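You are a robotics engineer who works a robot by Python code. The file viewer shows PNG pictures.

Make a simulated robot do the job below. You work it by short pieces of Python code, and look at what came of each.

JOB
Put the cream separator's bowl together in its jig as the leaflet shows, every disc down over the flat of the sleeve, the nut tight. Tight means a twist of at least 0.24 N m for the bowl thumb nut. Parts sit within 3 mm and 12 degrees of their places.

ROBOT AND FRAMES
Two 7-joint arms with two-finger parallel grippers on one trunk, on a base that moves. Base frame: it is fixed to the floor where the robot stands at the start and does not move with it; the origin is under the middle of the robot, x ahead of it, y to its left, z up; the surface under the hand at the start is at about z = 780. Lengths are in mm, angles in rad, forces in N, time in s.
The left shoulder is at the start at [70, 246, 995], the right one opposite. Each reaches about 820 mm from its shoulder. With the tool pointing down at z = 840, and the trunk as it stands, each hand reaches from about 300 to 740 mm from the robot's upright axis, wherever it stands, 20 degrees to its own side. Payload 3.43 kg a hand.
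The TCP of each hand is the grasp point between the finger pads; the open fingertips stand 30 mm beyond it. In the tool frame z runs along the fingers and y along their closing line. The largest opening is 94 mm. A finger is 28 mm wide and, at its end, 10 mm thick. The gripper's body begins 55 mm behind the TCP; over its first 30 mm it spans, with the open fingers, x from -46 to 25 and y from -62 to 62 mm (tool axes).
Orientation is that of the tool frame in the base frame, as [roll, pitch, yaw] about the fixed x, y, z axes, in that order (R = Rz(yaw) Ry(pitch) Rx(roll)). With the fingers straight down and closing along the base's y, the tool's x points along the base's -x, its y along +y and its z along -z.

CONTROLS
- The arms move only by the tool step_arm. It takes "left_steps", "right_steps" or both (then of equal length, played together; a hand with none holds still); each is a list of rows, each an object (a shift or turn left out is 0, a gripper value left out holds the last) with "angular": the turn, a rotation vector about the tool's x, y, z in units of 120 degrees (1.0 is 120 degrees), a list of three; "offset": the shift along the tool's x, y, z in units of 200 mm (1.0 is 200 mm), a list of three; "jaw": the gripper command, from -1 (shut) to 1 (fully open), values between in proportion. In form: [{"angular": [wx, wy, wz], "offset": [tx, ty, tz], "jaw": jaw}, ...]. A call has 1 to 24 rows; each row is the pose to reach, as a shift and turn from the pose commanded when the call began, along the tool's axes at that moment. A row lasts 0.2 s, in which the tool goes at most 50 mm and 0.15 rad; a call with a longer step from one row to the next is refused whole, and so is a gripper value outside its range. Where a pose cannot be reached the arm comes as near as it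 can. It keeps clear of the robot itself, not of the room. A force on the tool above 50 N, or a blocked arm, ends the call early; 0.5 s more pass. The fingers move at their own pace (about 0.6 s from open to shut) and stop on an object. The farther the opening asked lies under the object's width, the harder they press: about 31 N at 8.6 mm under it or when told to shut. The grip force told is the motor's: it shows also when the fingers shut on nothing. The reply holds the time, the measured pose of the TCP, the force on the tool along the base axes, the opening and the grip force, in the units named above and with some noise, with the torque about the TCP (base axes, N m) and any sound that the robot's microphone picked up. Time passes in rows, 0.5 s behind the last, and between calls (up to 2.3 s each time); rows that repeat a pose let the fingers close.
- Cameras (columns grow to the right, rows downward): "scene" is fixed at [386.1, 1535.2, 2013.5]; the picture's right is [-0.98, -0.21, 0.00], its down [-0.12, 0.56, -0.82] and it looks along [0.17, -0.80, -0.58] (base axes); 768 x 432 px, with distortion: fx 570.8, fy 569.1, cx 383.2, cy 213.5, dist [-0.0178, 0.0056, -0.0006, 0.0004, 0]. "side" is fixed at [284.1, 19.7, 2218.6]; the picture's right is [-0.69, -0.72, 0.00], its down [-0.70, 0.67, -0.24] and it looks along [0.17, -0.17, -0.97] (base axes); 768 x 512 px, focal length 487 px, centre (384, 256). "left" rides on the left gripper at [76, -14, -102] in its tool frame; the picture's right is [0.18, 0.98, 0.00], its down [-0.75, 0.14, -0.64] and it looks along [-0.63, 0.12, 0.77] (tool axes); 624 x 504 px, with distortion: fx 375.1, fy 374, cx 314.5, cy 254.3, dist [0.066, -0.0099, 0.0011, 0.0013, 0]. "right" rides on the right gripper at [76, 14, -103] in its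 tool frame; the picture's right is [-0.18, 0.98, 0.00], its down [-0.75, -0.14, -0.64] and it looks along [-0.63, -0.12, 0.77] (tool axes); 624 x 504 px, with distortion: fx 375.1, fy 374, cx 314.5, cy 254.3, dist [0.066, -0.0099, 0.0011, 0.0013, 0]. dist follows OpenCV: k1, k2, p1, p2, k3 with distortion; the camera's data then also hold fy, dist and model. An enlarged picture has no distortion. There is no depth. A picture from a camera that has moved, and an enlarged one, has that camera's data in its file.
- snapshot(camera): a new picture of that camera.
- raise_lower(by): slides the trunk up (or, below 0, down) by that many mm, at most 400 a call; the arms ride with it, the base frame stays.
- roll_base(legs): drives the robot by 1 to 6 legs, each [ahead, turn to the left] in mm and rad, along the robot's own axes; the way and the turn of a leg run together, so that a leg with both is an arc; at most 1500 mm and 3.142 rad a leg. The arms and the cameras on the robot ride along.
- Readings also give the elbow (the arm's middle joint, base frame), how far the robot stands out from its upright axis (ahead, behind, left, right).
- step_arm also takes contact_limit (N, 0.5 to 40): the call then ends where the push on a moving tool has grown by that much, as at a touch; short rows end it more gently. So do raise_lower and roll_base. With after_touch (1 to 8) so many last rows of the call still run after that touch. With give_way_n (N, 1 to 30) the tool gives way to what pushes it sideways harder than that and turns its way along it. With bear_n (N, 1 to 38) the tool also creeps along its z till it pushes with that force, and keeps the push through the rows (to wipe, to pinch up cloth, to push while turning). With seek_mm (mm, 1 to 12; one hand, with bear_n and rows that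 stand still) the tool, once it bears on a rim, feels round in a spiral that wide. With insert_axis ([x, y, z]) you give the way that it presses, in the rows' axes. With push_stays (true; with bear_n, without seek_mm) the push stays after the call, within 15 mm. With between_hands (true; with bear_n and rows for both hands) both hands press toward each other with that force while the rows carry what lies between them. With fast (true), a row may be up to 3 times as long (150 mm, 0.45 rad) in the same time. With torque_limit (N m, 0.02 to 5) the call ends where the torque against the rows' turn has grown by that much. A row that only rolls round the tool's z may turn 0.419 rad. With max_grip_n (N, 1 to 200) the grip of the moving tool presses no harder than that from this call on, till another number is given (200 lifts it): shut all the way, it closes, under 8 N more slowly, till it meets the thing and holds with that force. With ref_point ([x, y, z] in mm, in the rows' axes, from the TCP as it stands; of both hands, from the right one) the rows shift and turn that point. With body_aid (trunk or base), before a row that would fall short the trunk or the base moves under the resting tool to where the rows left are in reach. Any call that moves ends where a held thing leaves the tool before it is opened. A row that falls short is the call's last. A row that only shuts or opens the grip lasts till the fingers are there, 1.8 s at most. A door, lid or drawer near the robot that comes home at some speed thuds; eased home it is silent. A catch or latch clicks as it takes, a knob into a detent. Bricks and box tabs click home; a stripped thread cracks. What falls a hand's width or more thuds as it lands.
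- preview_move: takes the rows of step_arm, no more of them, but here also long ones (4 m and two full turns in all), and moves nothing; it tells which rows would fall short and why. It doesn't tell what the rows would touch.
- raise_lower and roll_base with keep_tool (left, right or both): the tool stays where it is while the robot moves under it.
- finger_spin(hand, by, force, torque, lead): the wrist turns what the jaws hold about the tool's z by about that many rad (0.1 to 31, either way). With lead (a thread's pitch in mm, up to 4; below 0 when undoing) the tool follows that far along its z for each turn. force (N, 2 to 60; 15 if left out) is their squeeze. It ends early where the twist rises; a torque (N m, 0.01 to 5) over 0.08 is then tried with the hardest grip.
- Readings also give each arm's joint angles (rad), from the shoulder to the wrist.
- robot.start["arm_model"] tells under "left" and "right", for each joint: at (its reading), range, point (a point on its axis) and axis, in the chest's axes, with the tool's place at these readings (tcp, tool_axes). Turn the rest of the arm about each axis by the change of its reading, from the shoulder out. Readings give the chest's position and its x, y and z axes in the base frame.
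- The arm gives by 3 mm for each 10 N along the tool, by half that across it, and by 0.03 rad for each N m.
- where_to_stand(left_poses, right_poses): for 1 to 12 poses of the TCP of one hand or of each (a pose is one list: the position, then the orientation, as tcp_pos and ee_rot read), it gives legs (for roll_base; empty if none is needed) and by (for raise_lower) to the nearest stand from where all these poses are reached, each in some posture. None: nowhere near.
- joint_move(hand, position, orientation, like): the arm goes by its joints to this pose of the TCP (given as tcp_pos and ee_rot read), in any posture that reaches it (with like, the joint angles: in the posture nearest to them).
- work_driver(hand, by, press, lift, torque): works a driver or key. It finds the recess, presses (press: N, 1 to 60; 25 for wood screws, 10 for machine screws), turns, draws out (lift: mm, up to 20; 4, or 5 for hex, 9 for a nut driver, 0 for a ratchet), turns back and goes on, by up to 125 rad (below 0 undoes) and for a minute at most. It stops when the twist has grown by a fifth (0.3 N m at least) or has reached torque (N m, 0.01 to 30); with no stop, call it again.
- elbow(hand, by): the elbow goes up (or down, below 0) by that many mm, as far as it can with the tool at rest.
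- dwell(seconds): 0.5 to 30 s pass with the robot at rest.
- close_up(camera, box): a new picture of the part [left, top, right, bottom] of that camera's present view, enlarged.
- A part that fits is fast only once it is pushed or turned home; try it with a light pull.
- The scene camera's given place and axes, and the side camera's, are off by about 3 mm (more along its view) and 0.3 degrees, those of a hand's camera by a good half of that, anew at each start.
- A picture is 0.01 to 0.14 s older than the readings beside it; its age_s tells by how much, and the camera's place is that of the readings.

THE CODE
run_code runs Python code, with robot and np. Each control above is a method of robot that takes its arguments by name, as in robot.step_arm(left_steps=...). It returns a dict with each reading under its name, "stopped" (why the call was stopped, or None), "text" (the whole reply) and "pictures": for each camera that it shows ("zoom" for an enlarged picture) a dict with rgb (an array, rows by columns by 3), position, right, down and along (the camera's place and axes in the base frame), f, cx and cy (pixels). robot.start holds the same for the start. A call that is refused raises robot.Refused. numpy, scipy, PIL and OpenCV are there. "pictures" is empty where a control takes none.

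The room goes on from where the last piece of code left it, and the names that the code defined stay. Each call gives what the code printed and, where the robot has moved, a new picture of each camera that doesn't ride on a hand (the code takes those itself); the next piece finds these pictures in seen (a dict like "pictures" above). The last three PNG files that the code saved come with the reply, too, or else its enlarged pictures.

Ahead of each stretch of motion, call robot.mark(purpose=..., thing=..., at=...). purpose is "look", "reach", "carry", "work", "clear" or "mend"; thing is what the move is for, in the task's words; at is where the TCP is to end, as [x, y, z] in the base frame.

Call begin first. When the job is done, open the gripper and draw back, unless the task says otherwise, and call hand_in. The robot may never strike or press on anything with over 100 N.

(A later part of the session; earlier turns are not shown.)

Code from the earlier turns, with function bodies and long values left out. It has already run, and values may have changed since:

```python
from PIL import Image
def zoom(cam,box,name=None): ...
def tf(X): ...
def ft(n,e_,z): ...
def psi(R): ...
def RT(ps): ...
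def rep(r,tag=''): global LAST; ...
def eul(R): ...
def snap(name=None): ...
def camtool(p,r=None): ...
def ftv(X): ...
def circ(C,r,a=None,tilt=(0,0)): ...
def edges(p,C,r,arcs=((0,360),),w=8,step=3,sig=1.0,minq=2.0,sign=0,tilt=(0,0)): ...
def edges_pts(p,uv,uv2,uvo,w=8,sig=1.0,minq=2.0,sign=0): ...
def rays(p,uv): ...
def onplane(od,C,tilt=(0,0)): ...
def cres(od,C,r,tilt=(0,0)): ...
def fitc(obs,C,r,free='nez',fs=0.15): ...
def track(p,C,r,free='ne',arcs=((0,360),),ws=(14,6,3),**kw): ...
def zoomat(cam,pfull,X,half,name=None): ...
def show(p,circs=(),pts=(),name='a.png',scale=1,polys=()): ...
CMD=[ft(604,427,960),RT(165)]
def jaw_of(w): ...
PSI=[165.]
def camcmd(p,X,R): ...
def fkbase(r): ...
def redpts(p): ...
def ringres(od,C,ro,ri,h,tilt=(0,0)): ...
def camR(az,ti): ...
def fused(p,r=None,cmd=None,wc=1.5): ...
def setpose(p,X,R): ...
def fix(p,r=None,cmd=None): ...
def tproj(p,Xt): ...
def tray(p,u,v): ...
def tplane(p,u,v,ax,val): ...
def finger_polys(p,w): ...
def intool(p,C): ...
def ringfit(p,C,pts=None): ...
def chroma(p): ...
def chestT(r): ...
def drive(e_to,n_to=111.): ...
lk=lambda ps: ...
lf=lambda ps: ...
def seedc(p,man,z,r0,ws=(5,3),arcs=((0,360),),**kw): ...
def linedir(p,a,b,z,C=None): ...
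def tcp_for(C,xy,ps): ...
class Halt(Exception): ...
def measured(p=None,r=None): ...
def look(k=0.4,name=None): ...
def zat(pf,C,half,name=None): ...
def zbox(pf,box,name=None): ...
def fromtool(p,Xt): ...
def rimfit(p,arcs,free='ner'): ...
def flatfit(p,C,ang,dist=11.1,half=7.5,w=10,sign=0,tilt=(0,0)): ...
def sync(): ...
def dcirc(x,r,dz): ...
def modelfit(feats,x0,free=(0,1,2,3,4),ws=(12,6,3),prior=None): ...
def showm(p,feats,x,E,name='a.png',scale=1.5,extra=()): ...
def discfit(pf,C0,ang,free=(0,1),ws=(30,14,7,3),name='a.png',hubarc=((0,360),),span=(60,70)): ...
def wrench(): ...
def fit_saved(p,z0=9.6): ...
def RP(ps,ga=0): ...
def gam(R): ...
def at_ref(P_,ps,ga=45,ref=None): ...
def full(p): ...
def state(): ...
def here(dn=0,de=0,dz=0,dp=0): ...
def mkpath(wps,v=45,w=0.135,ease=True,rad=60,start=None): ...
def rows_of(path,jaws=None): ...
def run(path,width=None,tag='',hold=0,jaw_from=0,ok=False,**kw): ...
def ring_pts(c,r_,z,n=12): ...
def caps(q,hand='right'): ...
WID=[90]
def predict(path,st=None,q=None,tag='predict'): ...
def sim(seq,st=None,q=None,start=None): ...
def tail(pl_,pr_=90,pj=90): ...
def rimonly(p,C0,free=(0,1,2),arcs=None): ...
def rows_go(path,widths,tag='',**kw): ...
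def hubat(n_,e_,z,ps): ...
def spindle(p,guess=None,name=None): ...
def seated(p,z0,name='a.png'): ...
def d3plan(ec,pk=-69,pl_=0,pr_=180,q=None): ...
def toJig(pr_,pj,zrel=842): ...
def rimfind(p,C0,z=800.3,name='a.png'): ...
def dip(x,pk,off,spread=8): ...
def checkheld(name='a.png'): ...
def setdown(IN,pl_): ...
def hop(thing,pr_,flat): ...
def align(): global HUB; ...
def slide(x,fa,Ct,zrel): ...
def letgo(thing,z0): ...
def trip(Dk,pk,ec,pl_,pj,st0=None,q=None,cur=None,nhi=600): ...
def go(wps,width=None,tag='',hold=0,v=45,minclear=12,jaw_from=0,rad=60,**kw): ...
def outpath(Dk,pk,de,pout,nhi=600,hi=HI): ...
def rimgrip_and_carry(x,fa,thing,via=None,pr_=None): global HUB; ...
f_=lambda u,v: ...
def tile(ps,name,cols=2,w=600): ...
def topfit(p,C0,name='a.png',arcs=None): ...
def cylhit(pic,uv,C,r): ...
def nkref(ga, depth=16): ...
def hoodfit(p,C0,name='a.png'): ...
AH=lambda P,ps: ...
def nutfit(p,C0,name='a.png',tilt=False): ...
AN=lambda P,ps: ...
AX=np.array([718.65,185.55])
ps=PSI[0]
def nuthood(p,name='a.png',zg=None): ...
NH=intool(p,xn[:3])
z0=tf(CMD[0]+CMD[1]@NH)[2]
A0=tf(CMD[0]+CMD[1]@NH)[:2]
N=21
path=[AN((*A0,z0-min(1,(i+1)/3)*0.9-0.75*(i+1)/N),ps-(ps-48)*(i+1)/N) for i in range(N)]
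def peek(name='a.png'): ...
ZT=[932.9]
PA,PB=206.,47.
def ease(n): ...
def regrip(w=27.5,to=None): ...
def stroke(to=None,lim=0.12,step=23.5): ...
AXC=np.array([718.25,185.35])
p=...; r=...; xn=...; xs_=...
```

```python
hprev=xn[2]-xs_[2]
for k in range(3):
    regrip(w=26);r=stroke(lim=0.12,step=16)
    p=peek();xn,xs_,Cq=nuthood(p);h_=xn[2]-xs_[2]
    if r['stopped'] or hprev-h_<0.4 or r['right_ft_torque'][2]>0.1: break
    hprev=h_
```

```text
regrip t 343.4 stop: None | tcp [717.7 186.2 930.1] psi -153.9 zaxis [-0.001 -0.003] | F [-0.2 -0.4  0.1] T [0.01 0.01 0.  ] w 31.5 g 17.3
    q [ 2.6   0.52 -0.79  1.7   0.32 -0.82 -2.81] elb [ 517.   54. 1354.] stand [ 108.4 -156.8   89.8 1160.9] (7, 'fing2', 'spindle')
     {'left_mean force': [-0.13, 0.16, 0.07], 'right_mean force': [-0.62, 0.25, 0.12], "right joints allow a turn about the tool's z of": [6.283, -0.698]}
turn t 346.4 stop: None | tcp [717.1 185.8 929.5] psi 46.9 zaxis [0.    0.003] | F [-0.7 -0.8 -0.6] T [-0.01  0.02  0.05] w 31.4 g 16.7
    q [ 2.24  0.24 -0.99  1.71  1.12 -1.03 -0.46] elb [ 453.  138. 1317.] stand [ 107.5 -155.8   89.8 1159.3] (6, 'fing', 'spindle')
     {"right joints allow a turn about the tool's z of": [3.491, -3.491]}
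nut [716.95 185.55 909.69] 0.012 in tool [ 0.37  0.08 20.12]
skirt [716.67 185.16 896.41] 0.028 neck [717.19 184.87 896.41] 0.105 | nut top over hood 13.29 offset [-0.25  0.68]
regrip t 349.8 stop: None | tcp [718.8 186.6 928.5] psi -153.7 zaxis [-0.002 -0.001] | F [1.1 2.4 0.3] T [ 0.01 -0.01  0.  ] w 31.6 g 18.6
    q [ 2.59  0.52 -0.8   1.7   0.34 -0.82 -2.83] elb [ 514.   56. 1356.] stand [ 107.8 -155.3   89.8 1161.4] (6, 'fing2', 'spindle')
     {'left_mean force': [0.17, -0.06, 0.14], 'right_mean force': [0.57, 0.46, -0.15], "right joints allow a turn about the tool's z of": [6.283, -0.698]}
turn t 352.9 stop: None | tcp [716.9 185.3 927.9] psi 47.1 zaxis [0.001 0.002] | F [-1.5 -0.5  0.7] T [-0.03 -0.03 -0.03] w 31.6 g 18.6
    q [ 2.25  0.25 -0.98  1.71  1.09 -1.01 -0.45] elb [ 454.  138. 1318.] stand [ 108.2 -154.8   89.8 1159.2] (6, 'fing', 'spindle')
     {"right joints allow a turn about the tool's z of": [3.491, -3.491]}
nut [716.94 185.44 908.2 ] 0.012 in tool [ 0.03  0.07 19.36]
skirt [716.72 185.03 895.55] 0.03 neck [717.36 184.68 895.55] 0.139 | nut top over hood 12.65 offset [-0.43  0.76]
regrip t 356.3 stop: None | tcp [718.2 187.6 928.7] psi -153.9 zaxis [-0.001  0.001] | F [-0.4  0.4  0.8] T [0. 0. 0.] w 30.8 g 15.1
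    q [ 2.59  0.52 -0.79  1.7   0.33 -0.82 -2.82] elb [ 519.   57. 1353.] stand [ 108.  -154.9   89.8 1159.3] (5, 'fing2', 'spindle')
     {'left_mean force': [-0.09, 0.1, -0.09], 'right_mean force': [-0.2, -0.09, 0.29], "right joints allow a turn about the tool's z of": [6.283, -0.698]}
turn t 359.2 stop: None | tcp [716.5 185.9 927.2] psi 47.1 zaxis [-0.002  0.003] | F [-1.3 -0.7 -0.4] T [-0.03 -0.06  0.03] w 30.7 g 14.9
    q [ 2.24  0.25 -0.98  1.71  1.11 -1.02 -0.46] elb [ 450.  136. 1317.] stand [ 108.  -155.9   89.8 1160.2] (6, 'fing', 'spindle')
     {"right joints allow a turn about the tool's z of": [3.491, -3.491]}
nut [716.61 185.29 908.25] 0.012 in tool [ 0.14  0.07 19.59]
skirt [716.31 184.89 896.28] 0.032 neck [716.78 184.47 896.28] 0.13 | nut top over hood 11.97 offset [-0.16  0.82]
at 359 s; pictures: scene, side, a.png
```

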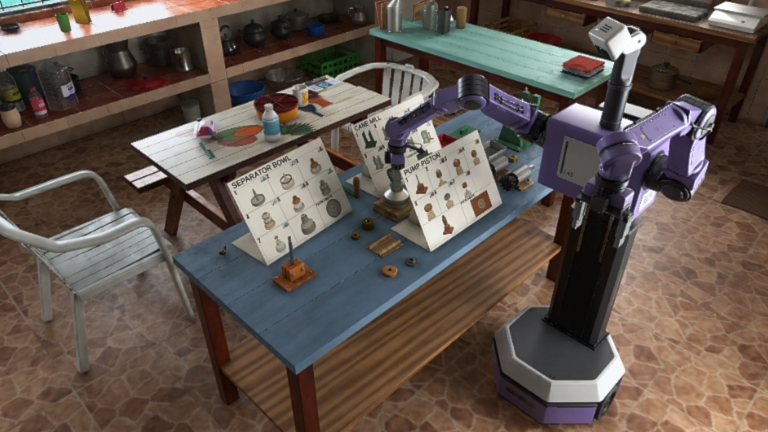

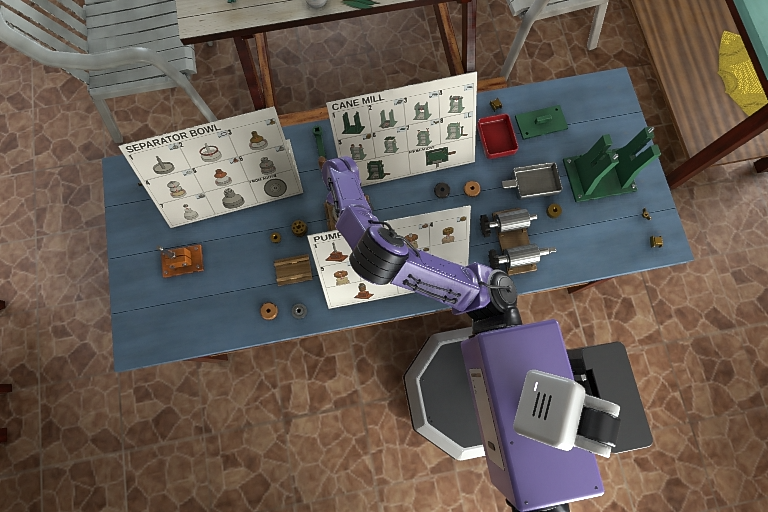

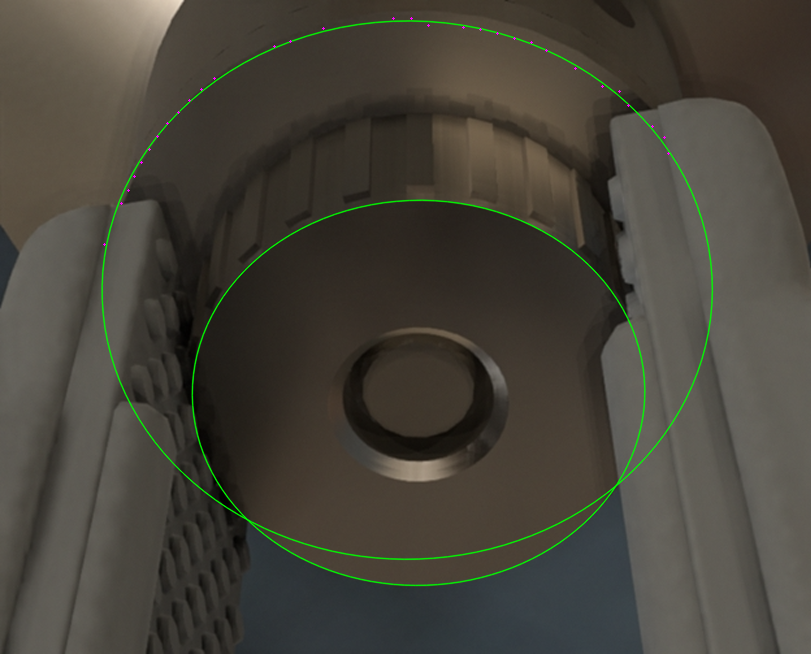

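```python
ZT[0]+=0.4;hprev=xn[2]-xs_[2]
regrip(w=25);r=stroke(lim=0.13,step=10)
p=peek();xn,xs_,Cq=nuthood(p);print(r['text'][:300])
zs=zoom('scene',(386,172,406,194),'c.png')
```

```text
regrip t 362.8 stop: None | tcp [716.8 186.2 927.5] psi -153.8 zaxis [ 0.002 -0.002] | F [-0.7 -0.6  0.4] T [0.04 0.04 0.02] w 30.7 g 18.2
    q [ 2.59  0.52 -0.79  1.71  0.33 -0.82 -2.82] elb [ 518.   56. 1354.] stand [ 107.6 -156.1   89.8 1159.1] (6, 'fing2', 'spindle')
     {'left_mean force': [0.15, -0.11, -0.2], 'right_mean force': [-0.05, 0.15, 0.22], "right joints allow a turn about the tool's z of": [6.283, -0.698]}
turn t 364.6 stop: stopped in row 7 (right hand): the torque grew by the amount asked; the commanded pose is now the measured one | tcp [717.  186.1 927.3] psi 158.3 zaxis [-0.003  0.001] | F [-1.5  0.6 -0.1] T [ 0.04 -0.04 -0.12] w 30.2 g 17.2
    q [ 2.48  0.43 -0.85  1.7   0.6  -0.85 -2.16] elb [ 494.   86. 1349.] stand [ 108.7 -156.2   89.8 1160. ] (5, 'fing2', 'spindle')
     {"right joints allow a turn about the tool's z of": [5.411, -1.571], 'stopped in row 7 (right hand)': 'the torque grew by the amount asked; the commanded pose is now the measured one'}
nut [717.98 185.9  907.66] 0.015 in tool [ 0.35  0.07 19.82]
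skirt [717.73 185.55 895.83] 0.036 neck [718.31 185.22 895.83] 0.031 | nut top over hood 11.83 offset [-0.33  0.68]
time_s: 364.6
left_tcp_pos: [116.6, 398.3, 1243.9]
left_ee_rot: [-3.14, 0.0, -2.151]
left_force: [-1.0, -0.5, 0.4]
left_ft_torque: [0.03, 0.03, 0.0]
left_width: 93.9
left_grasp_force: 0.0
left_joint angles: [2.705, 0.044, 0.112, 1.159, 0.517, -1.887, 0.688]
left_elbow: [-88.5, 133.1, 1410.2]
right_t
at 365 s; pictures: scene, side, a.png, c.png
```

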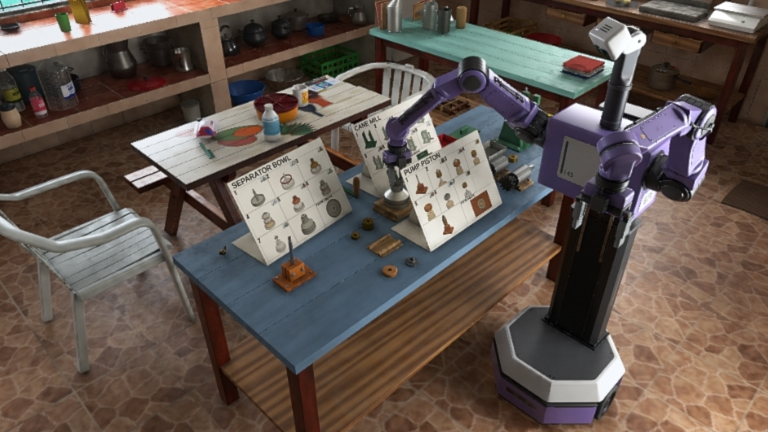

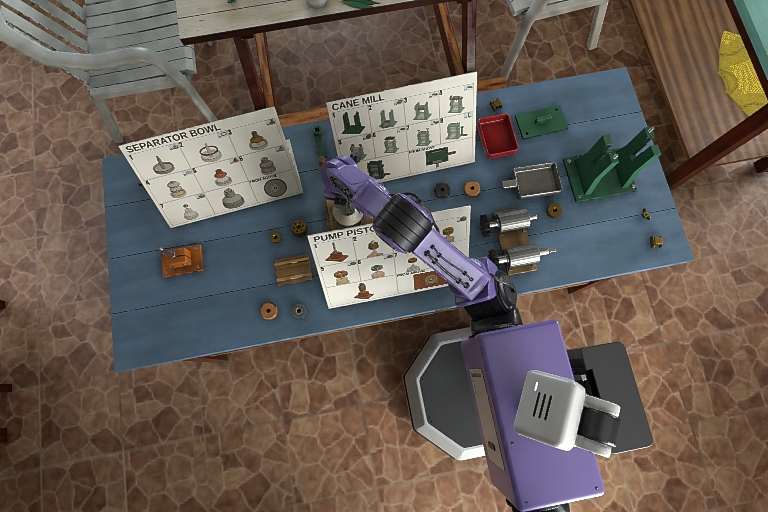

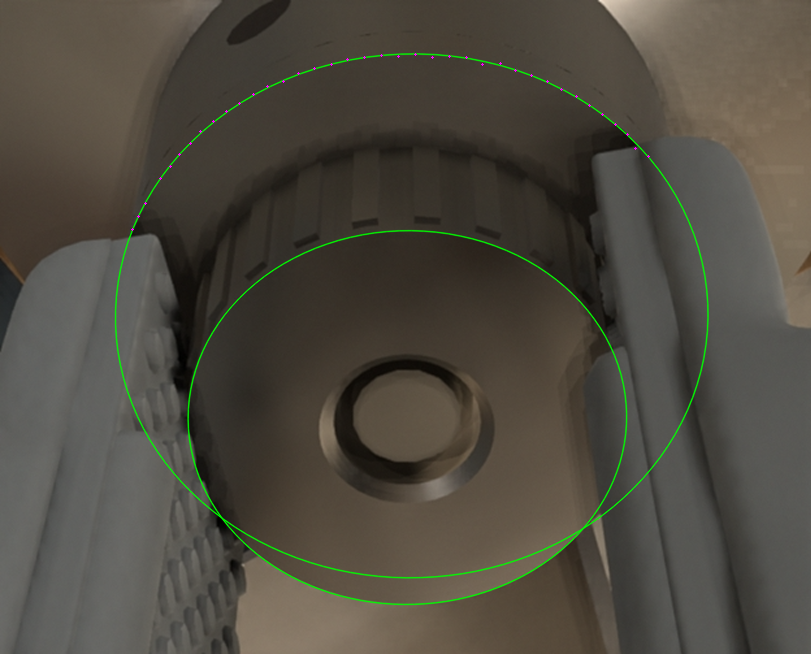

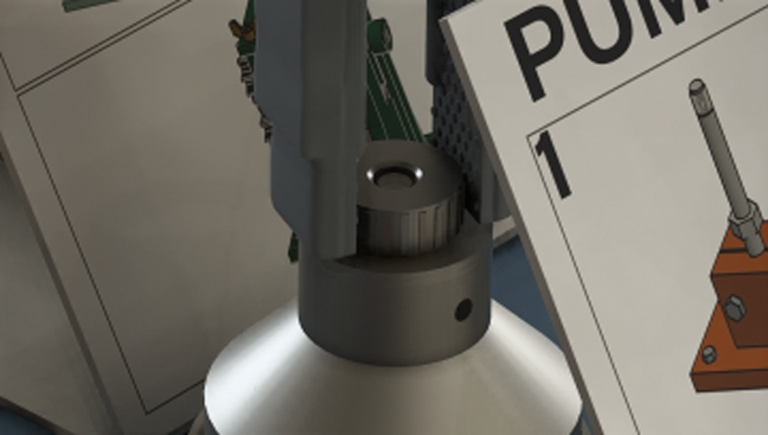

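```python
g=np.r_[state()[:4],0.];print(g)
r=rows_go([g],[15],'squeeze')
T0=r['right_ft_torque'][2];print('start twist',T0)
lim=float(np.clip(0.35-T0,0.25,0.5))
r=run([g+[0,0,0,-2.0*(i+1),0] for i in range(24)],tag='tighten',torque_limit=lim,ok=True)
print(lim,r['stopped'],r['right_ft_torque'],[l for l in r['text'].split('\n') if 'sound' in l.lower() or 'hear' in l.lower()])
p=peek();xn,xs_,Cq=nuthood(p)
```

```text
[717.55  186.216 927.433 158.362   0.   ]
squeeze t 365.3 stop: None | tcp [717.  186.1 927.3] psi 158.9 zaxis [-0.002  0.   ] | F [-0.5  0.5 -0.2] T [0.   0.   0.01] w 30.3 g 30.2
    q [ 2.48  0.43 -0.85  1.7   0.6  -0.85 -2.17] elb [ 495.   86. 1346.] stand [ 108.6 -155.9   89.8 1160. ] (5, 'fing2', 'spindle')
     {"right joints allow a turn about the tool's z of": [5.411, -1.571]}
start twist 0.01
tighten t 371.1 stop: stopped in row 19 (right hand): the torque grew by the amount asked; the commanded pose is now the measured one | tcp [716.7 186.2 927.2] psi 123.7 zaxis [-0.003  0.002] | F [-0.7 -0.2  0. ] T [-0.01 -0.06 -0.23] w 30.3 g 30.6
    q [ 2.4   0.36 -0.89  1.71  0.78 -0.9  -1.65] elb [ 480.  106. 1342.] stand [ 107.9 -156.1   89.8 1159.4] (6, 'fing2', 'spindle')
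     {"right joints allow a turn about the tool's z of": [4.887, -2.094], 'stopped in row 19 (right hand)': 'the torque grew by the amount asked; the commanded pose is now the measured one'}
0.33999999999999997 stopped in row 19 (right hand): the torque grew by the amount asked; the commanded pose is now the measured one [-0.04, -0.05, -0.23] []
nut [716.91 186.43 907.38] 0.011 in tool [ 0.1   0.08 19.8 ]
skirt [716.69 186.07 895.6 ] 0.033 neck [716.98 185.53 895.6 ] 0.066 | nut top over hood 11.78 offset [-0.07  0.9 ]
at 371 s; pictures: scene, side, a.png
```

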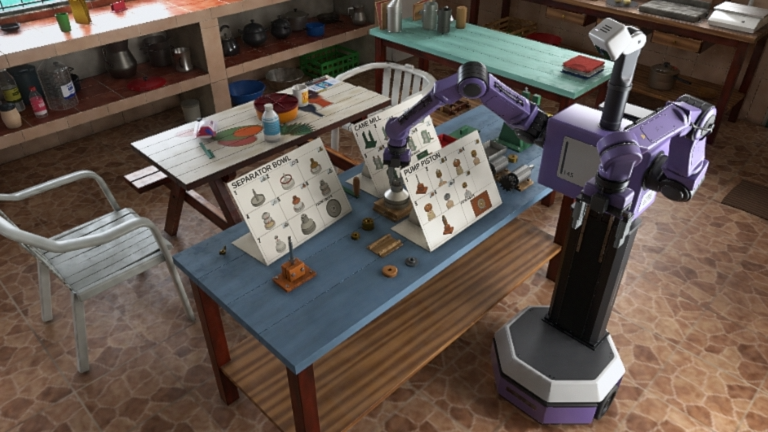

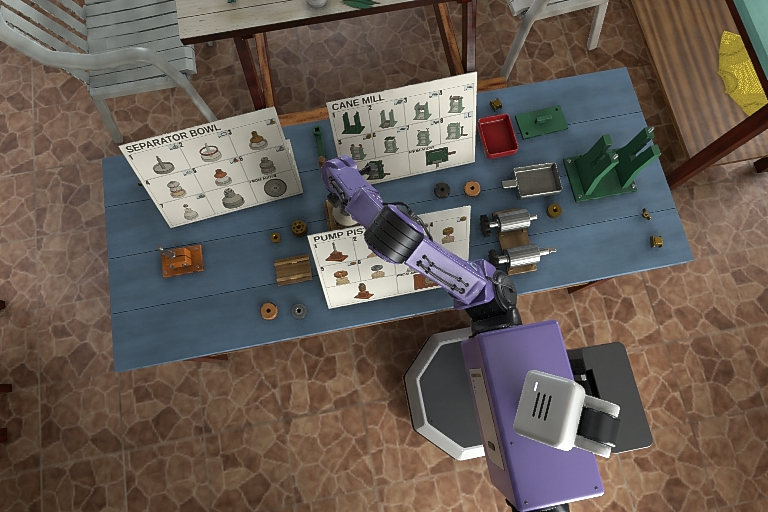

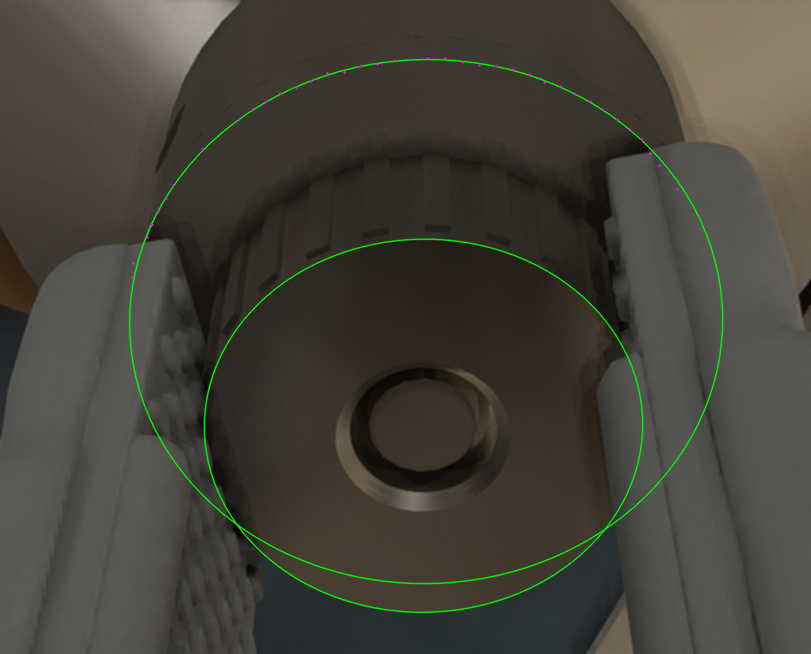

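```python
g=np.r_[state()[:4],0.];print(g)
r=run([g+[0,0,0,-d,0] for d in (1.5,3,4.5,6,7,7,7)],tag='snug',torque_limit=0.8,ok=True)
print(r['stopped'],r['right_ft_torque']);print(r['text'])
p=peek();xn,xs_,Cq=nuthood(p)
```

```text
[716.638 186.327 927.444 123.709   0.   ]
snug t 373.4 stop: None | tcp [716.5 186.4 927.1] psi 118.0 zaxis [-0.004  0.001] | F [-0.3 -0.4 -0.2] T [-0.02 -0.04  0.34] w 30.3 g 30.4
    q [ 2.39  0.36 -0.89  1.71  0.81 -0.91 -1.56] elb [ 481.  104. 1339.] stand [ 108.  -156.2   89.8 1159.4] (6, 'fing2', 'spindle')
     {'left_mean force': [-0.31, 0.35, 0.0], 'right_mean force': [-0.7, -0.49, 0.26], "right joints allow a turn about the tool's z of": [4.712, -2.269]}
None [-0.04, -0.02, 0.34]
time_s: 373.4
left_tcp_pos: [116.7, 398.5, 1243.8]
left_ee_rot: [-3.14, 0.0, -2.151]
left_force: [-0.2, 1.2, -0.3]
left_mean force: [-0.31, 0.35, 0.0]
left_ft_torque: [0.03, -0.01, 0.02]
left_width: 93.9
left_grasp_force: 0.0
left_joint angles: [2.705, 0.044, 0.112, 1.155, 0.518, -1.89, 0.691]
left_elbow: [-87.9, 132.9, 1410.4]
right_tcp_pos: [702.3, -234.4, 927.1]
right_ee_rot: [3.139, 0.003, -1.659]
right_force: [-0.5, -0.2, -0.2]
right_mean force: [-0.7, -0.49, 0.26]
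right_ft_torque: [-0.04, -0.02, 0.34]
right_width: 30.3
right_grasp_force: 30.4
right_joint angles: [2.389, 0.358, -0.894, 1.707, 0.806, -0.906, -1.564]
right_elbow: [459.7, -175.2, 1339.2]
right joints allow a turn about the tool's z of: [4.712, -2.269]
trunk travel left (down, up): [-739.0, 101.0]
robot x, y, heading: [1.7, -190.7, 0.99]
stands out: [612.0, 272.0, 309.0, 665.0]
chest position: [5.4, -189.8, 1159.4]
chest axes: [[0.5478, 0.8366, 0.0], [-0.8366, 0.5478, 0.0], [0.0, 0.0, 1.0]]
nut [716.63 185.75 907.68] 0.013 in tool [ 0.29  0.08 19.81]
skirt [716.35 185.37 895.87] 0.03 neck [716.59 184.82 895.87] 0.05 | nut top over hood 11.81 offset [0.04 0.94]
at 373 s; pictures: scene, side, a.png
```

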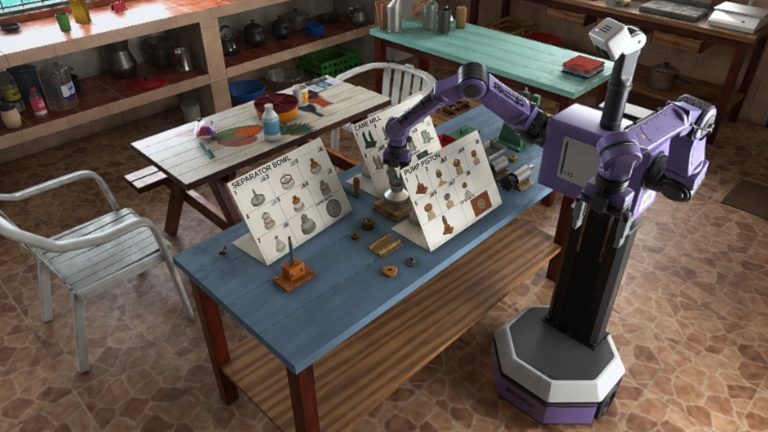

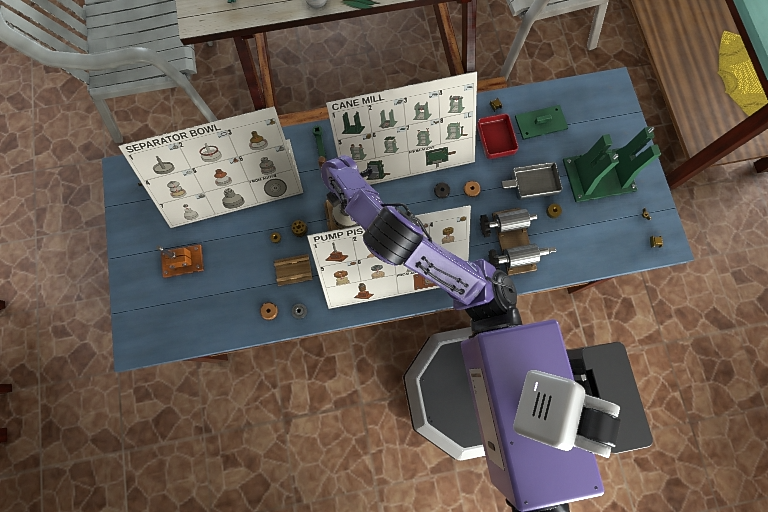

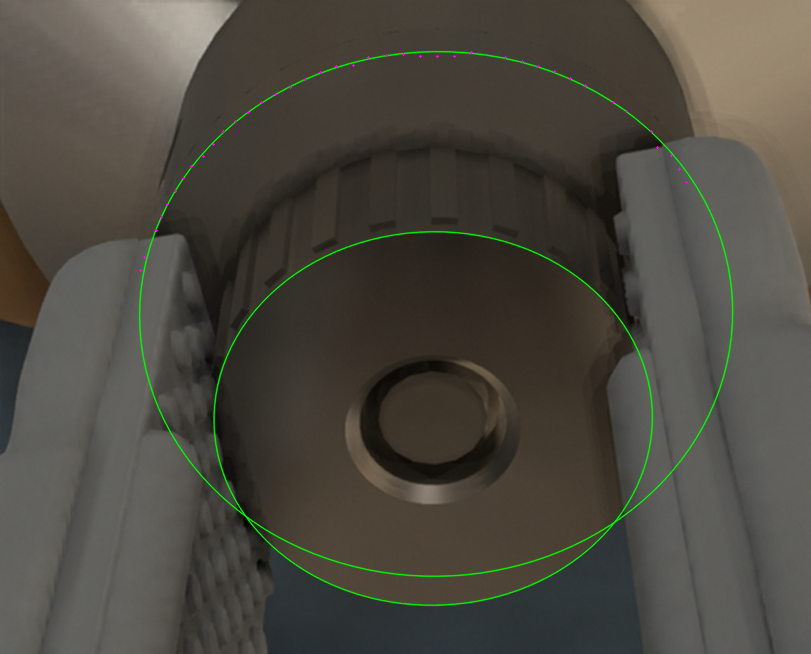

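```python
g=np.r_[state()[:4],0.];end=(735,g[1]-10,1090,g[3]+12,0)
robot.mark(purpose='clear',thing='bowl thumb nut',at=ft(*end[:3]).round().tolist())
WID[0]=70;seg=mkpath([(g[0],g[1],975,g[3],0),end],rad=25);predict(seg)
path=[g]+list(seg)
rows_go(path,[60]+[94]*len(seg),'clear')
p=look(0.5,'a.png');zs=zoom('scene',(376,172,416,218),'b.png');pz=zat(p,(*AX,860),62,'c.png')
```

```text
predict q [ 2.65  0.22 -1.07  1.6   0.74 -1.34 -1.51] err 0.0 (32, 'fing2', 'spindle') rows 6 maxstep 0.1 min|j6| 0.95 elb z 237
clear t 375.6 stop: None | tcp [ 735.7  175.7 1089.4] psi 129.2 zaxis [0. 0.] | F [-1.1  0.2  1.4] T [-0.01  0.03  0.02] w 94.0 g 0.0
    q [ 2.65  0.22 -1.06  1.6   0.73 -1.33 -1.52] elb [ 443.   54. 1398.] stand [ 107.3 -157.    89.8 1159. ] (88, 'fing2', 'pump')
     {"right joints allow a turn about the tool's z of": [4.712, -1.745]}
   meas-est [ 1.01 -0.85 -0.46] [ 0.    -0.001  0.009]
at 376 s; pictures: scene, side, a.png, b.png, c.png
```

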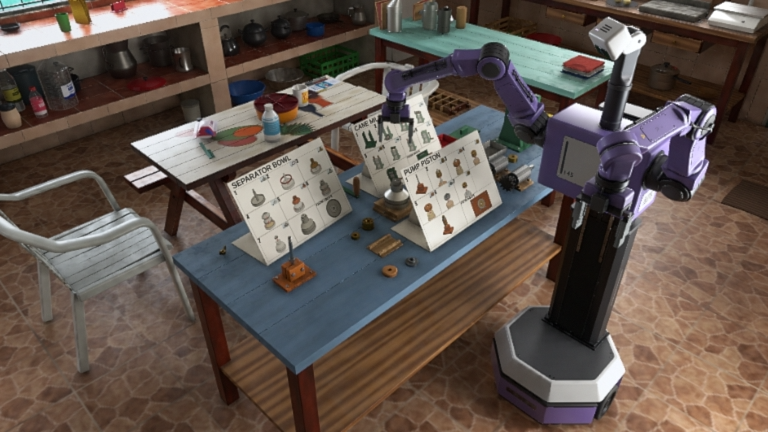

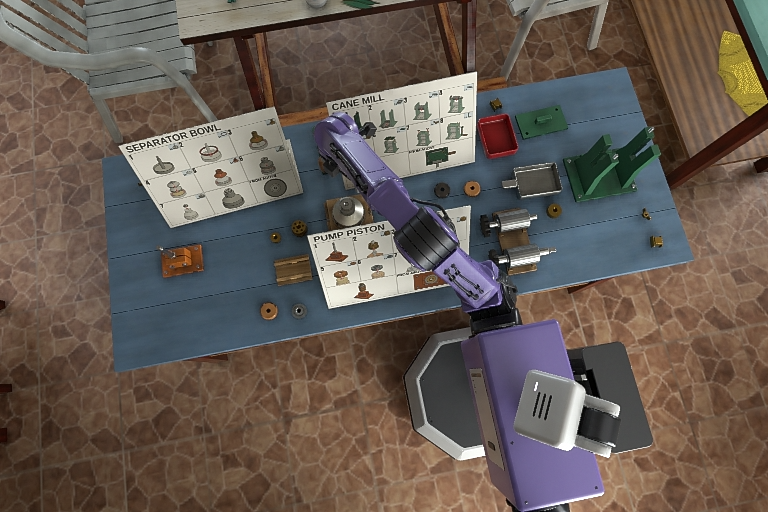

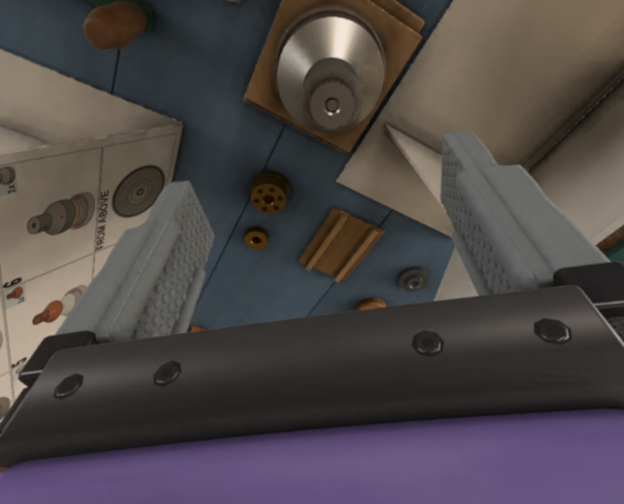

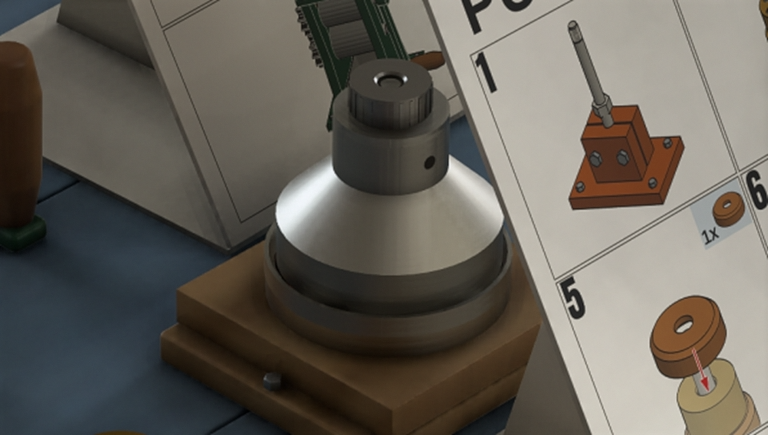

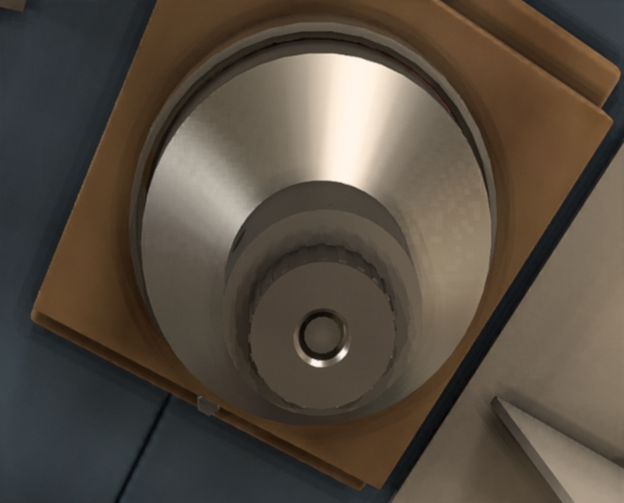

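```python
a=robot.start['pictures']['side']['rgb'];b=robot.snapshot(camera='side')['pictures']['side']['rgb']
im=np.vstack([a[60:380,90:710],b[60:380,90:710]]).astype(np.uint8);Image.fromarray(im).resize((1240,1280),Image.LANCZOS).save('a.png')
```

```text
at 376 s; pictures: a.png
```

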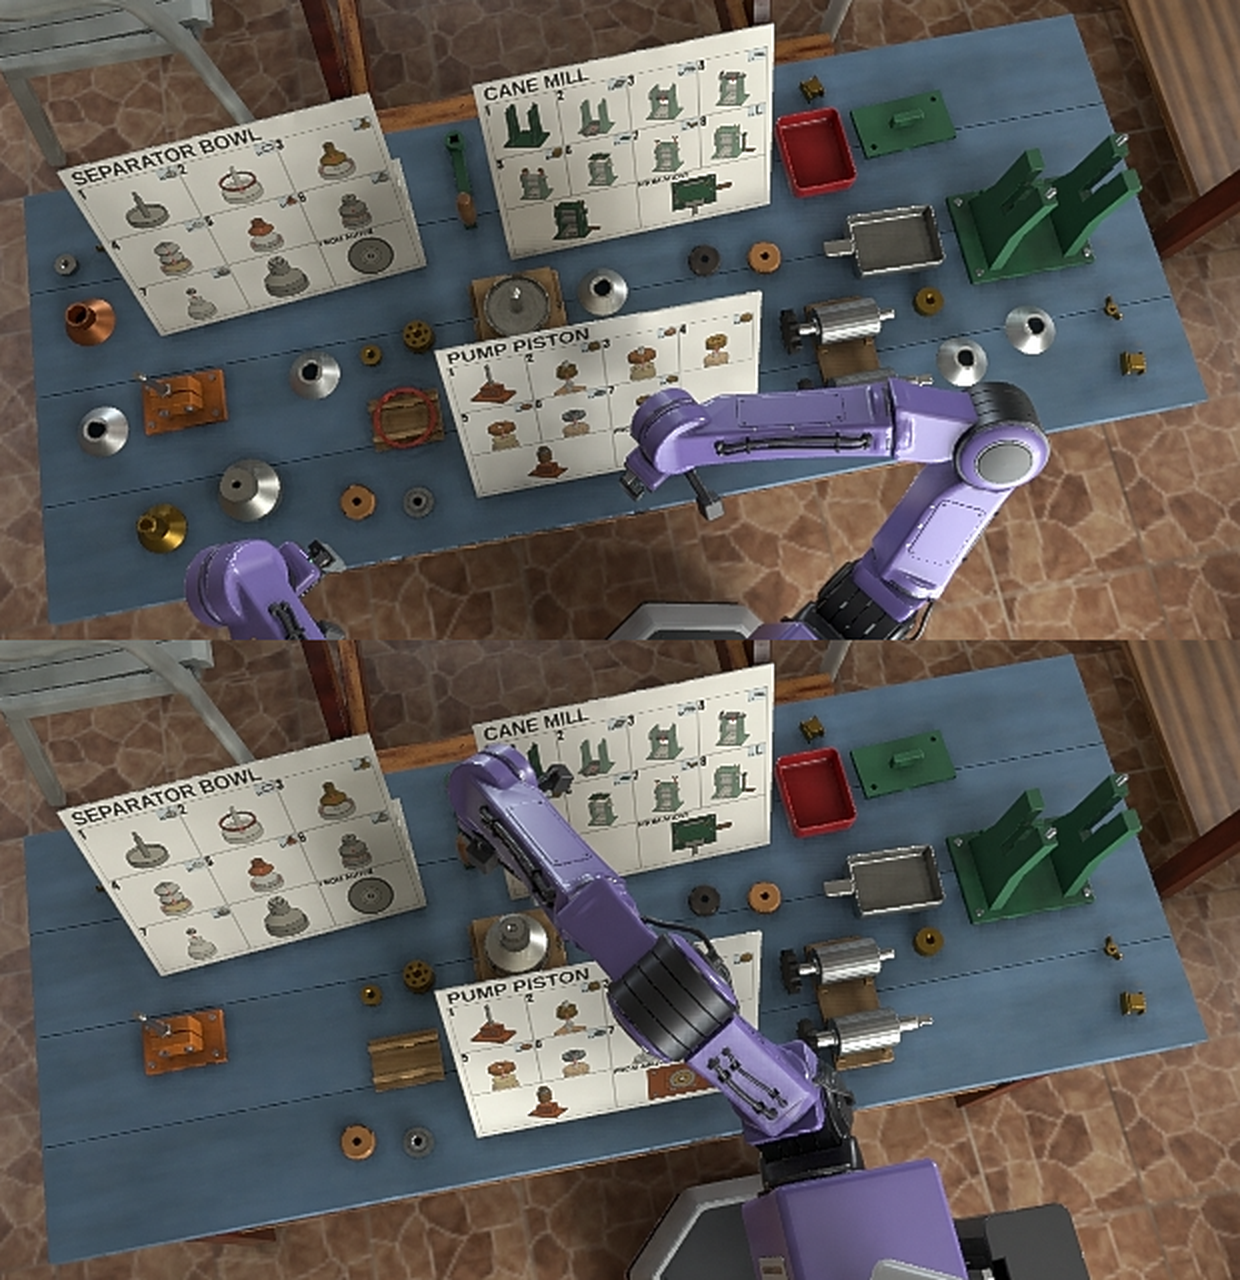

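Request:
hand_in()

```text
Handed in.
```

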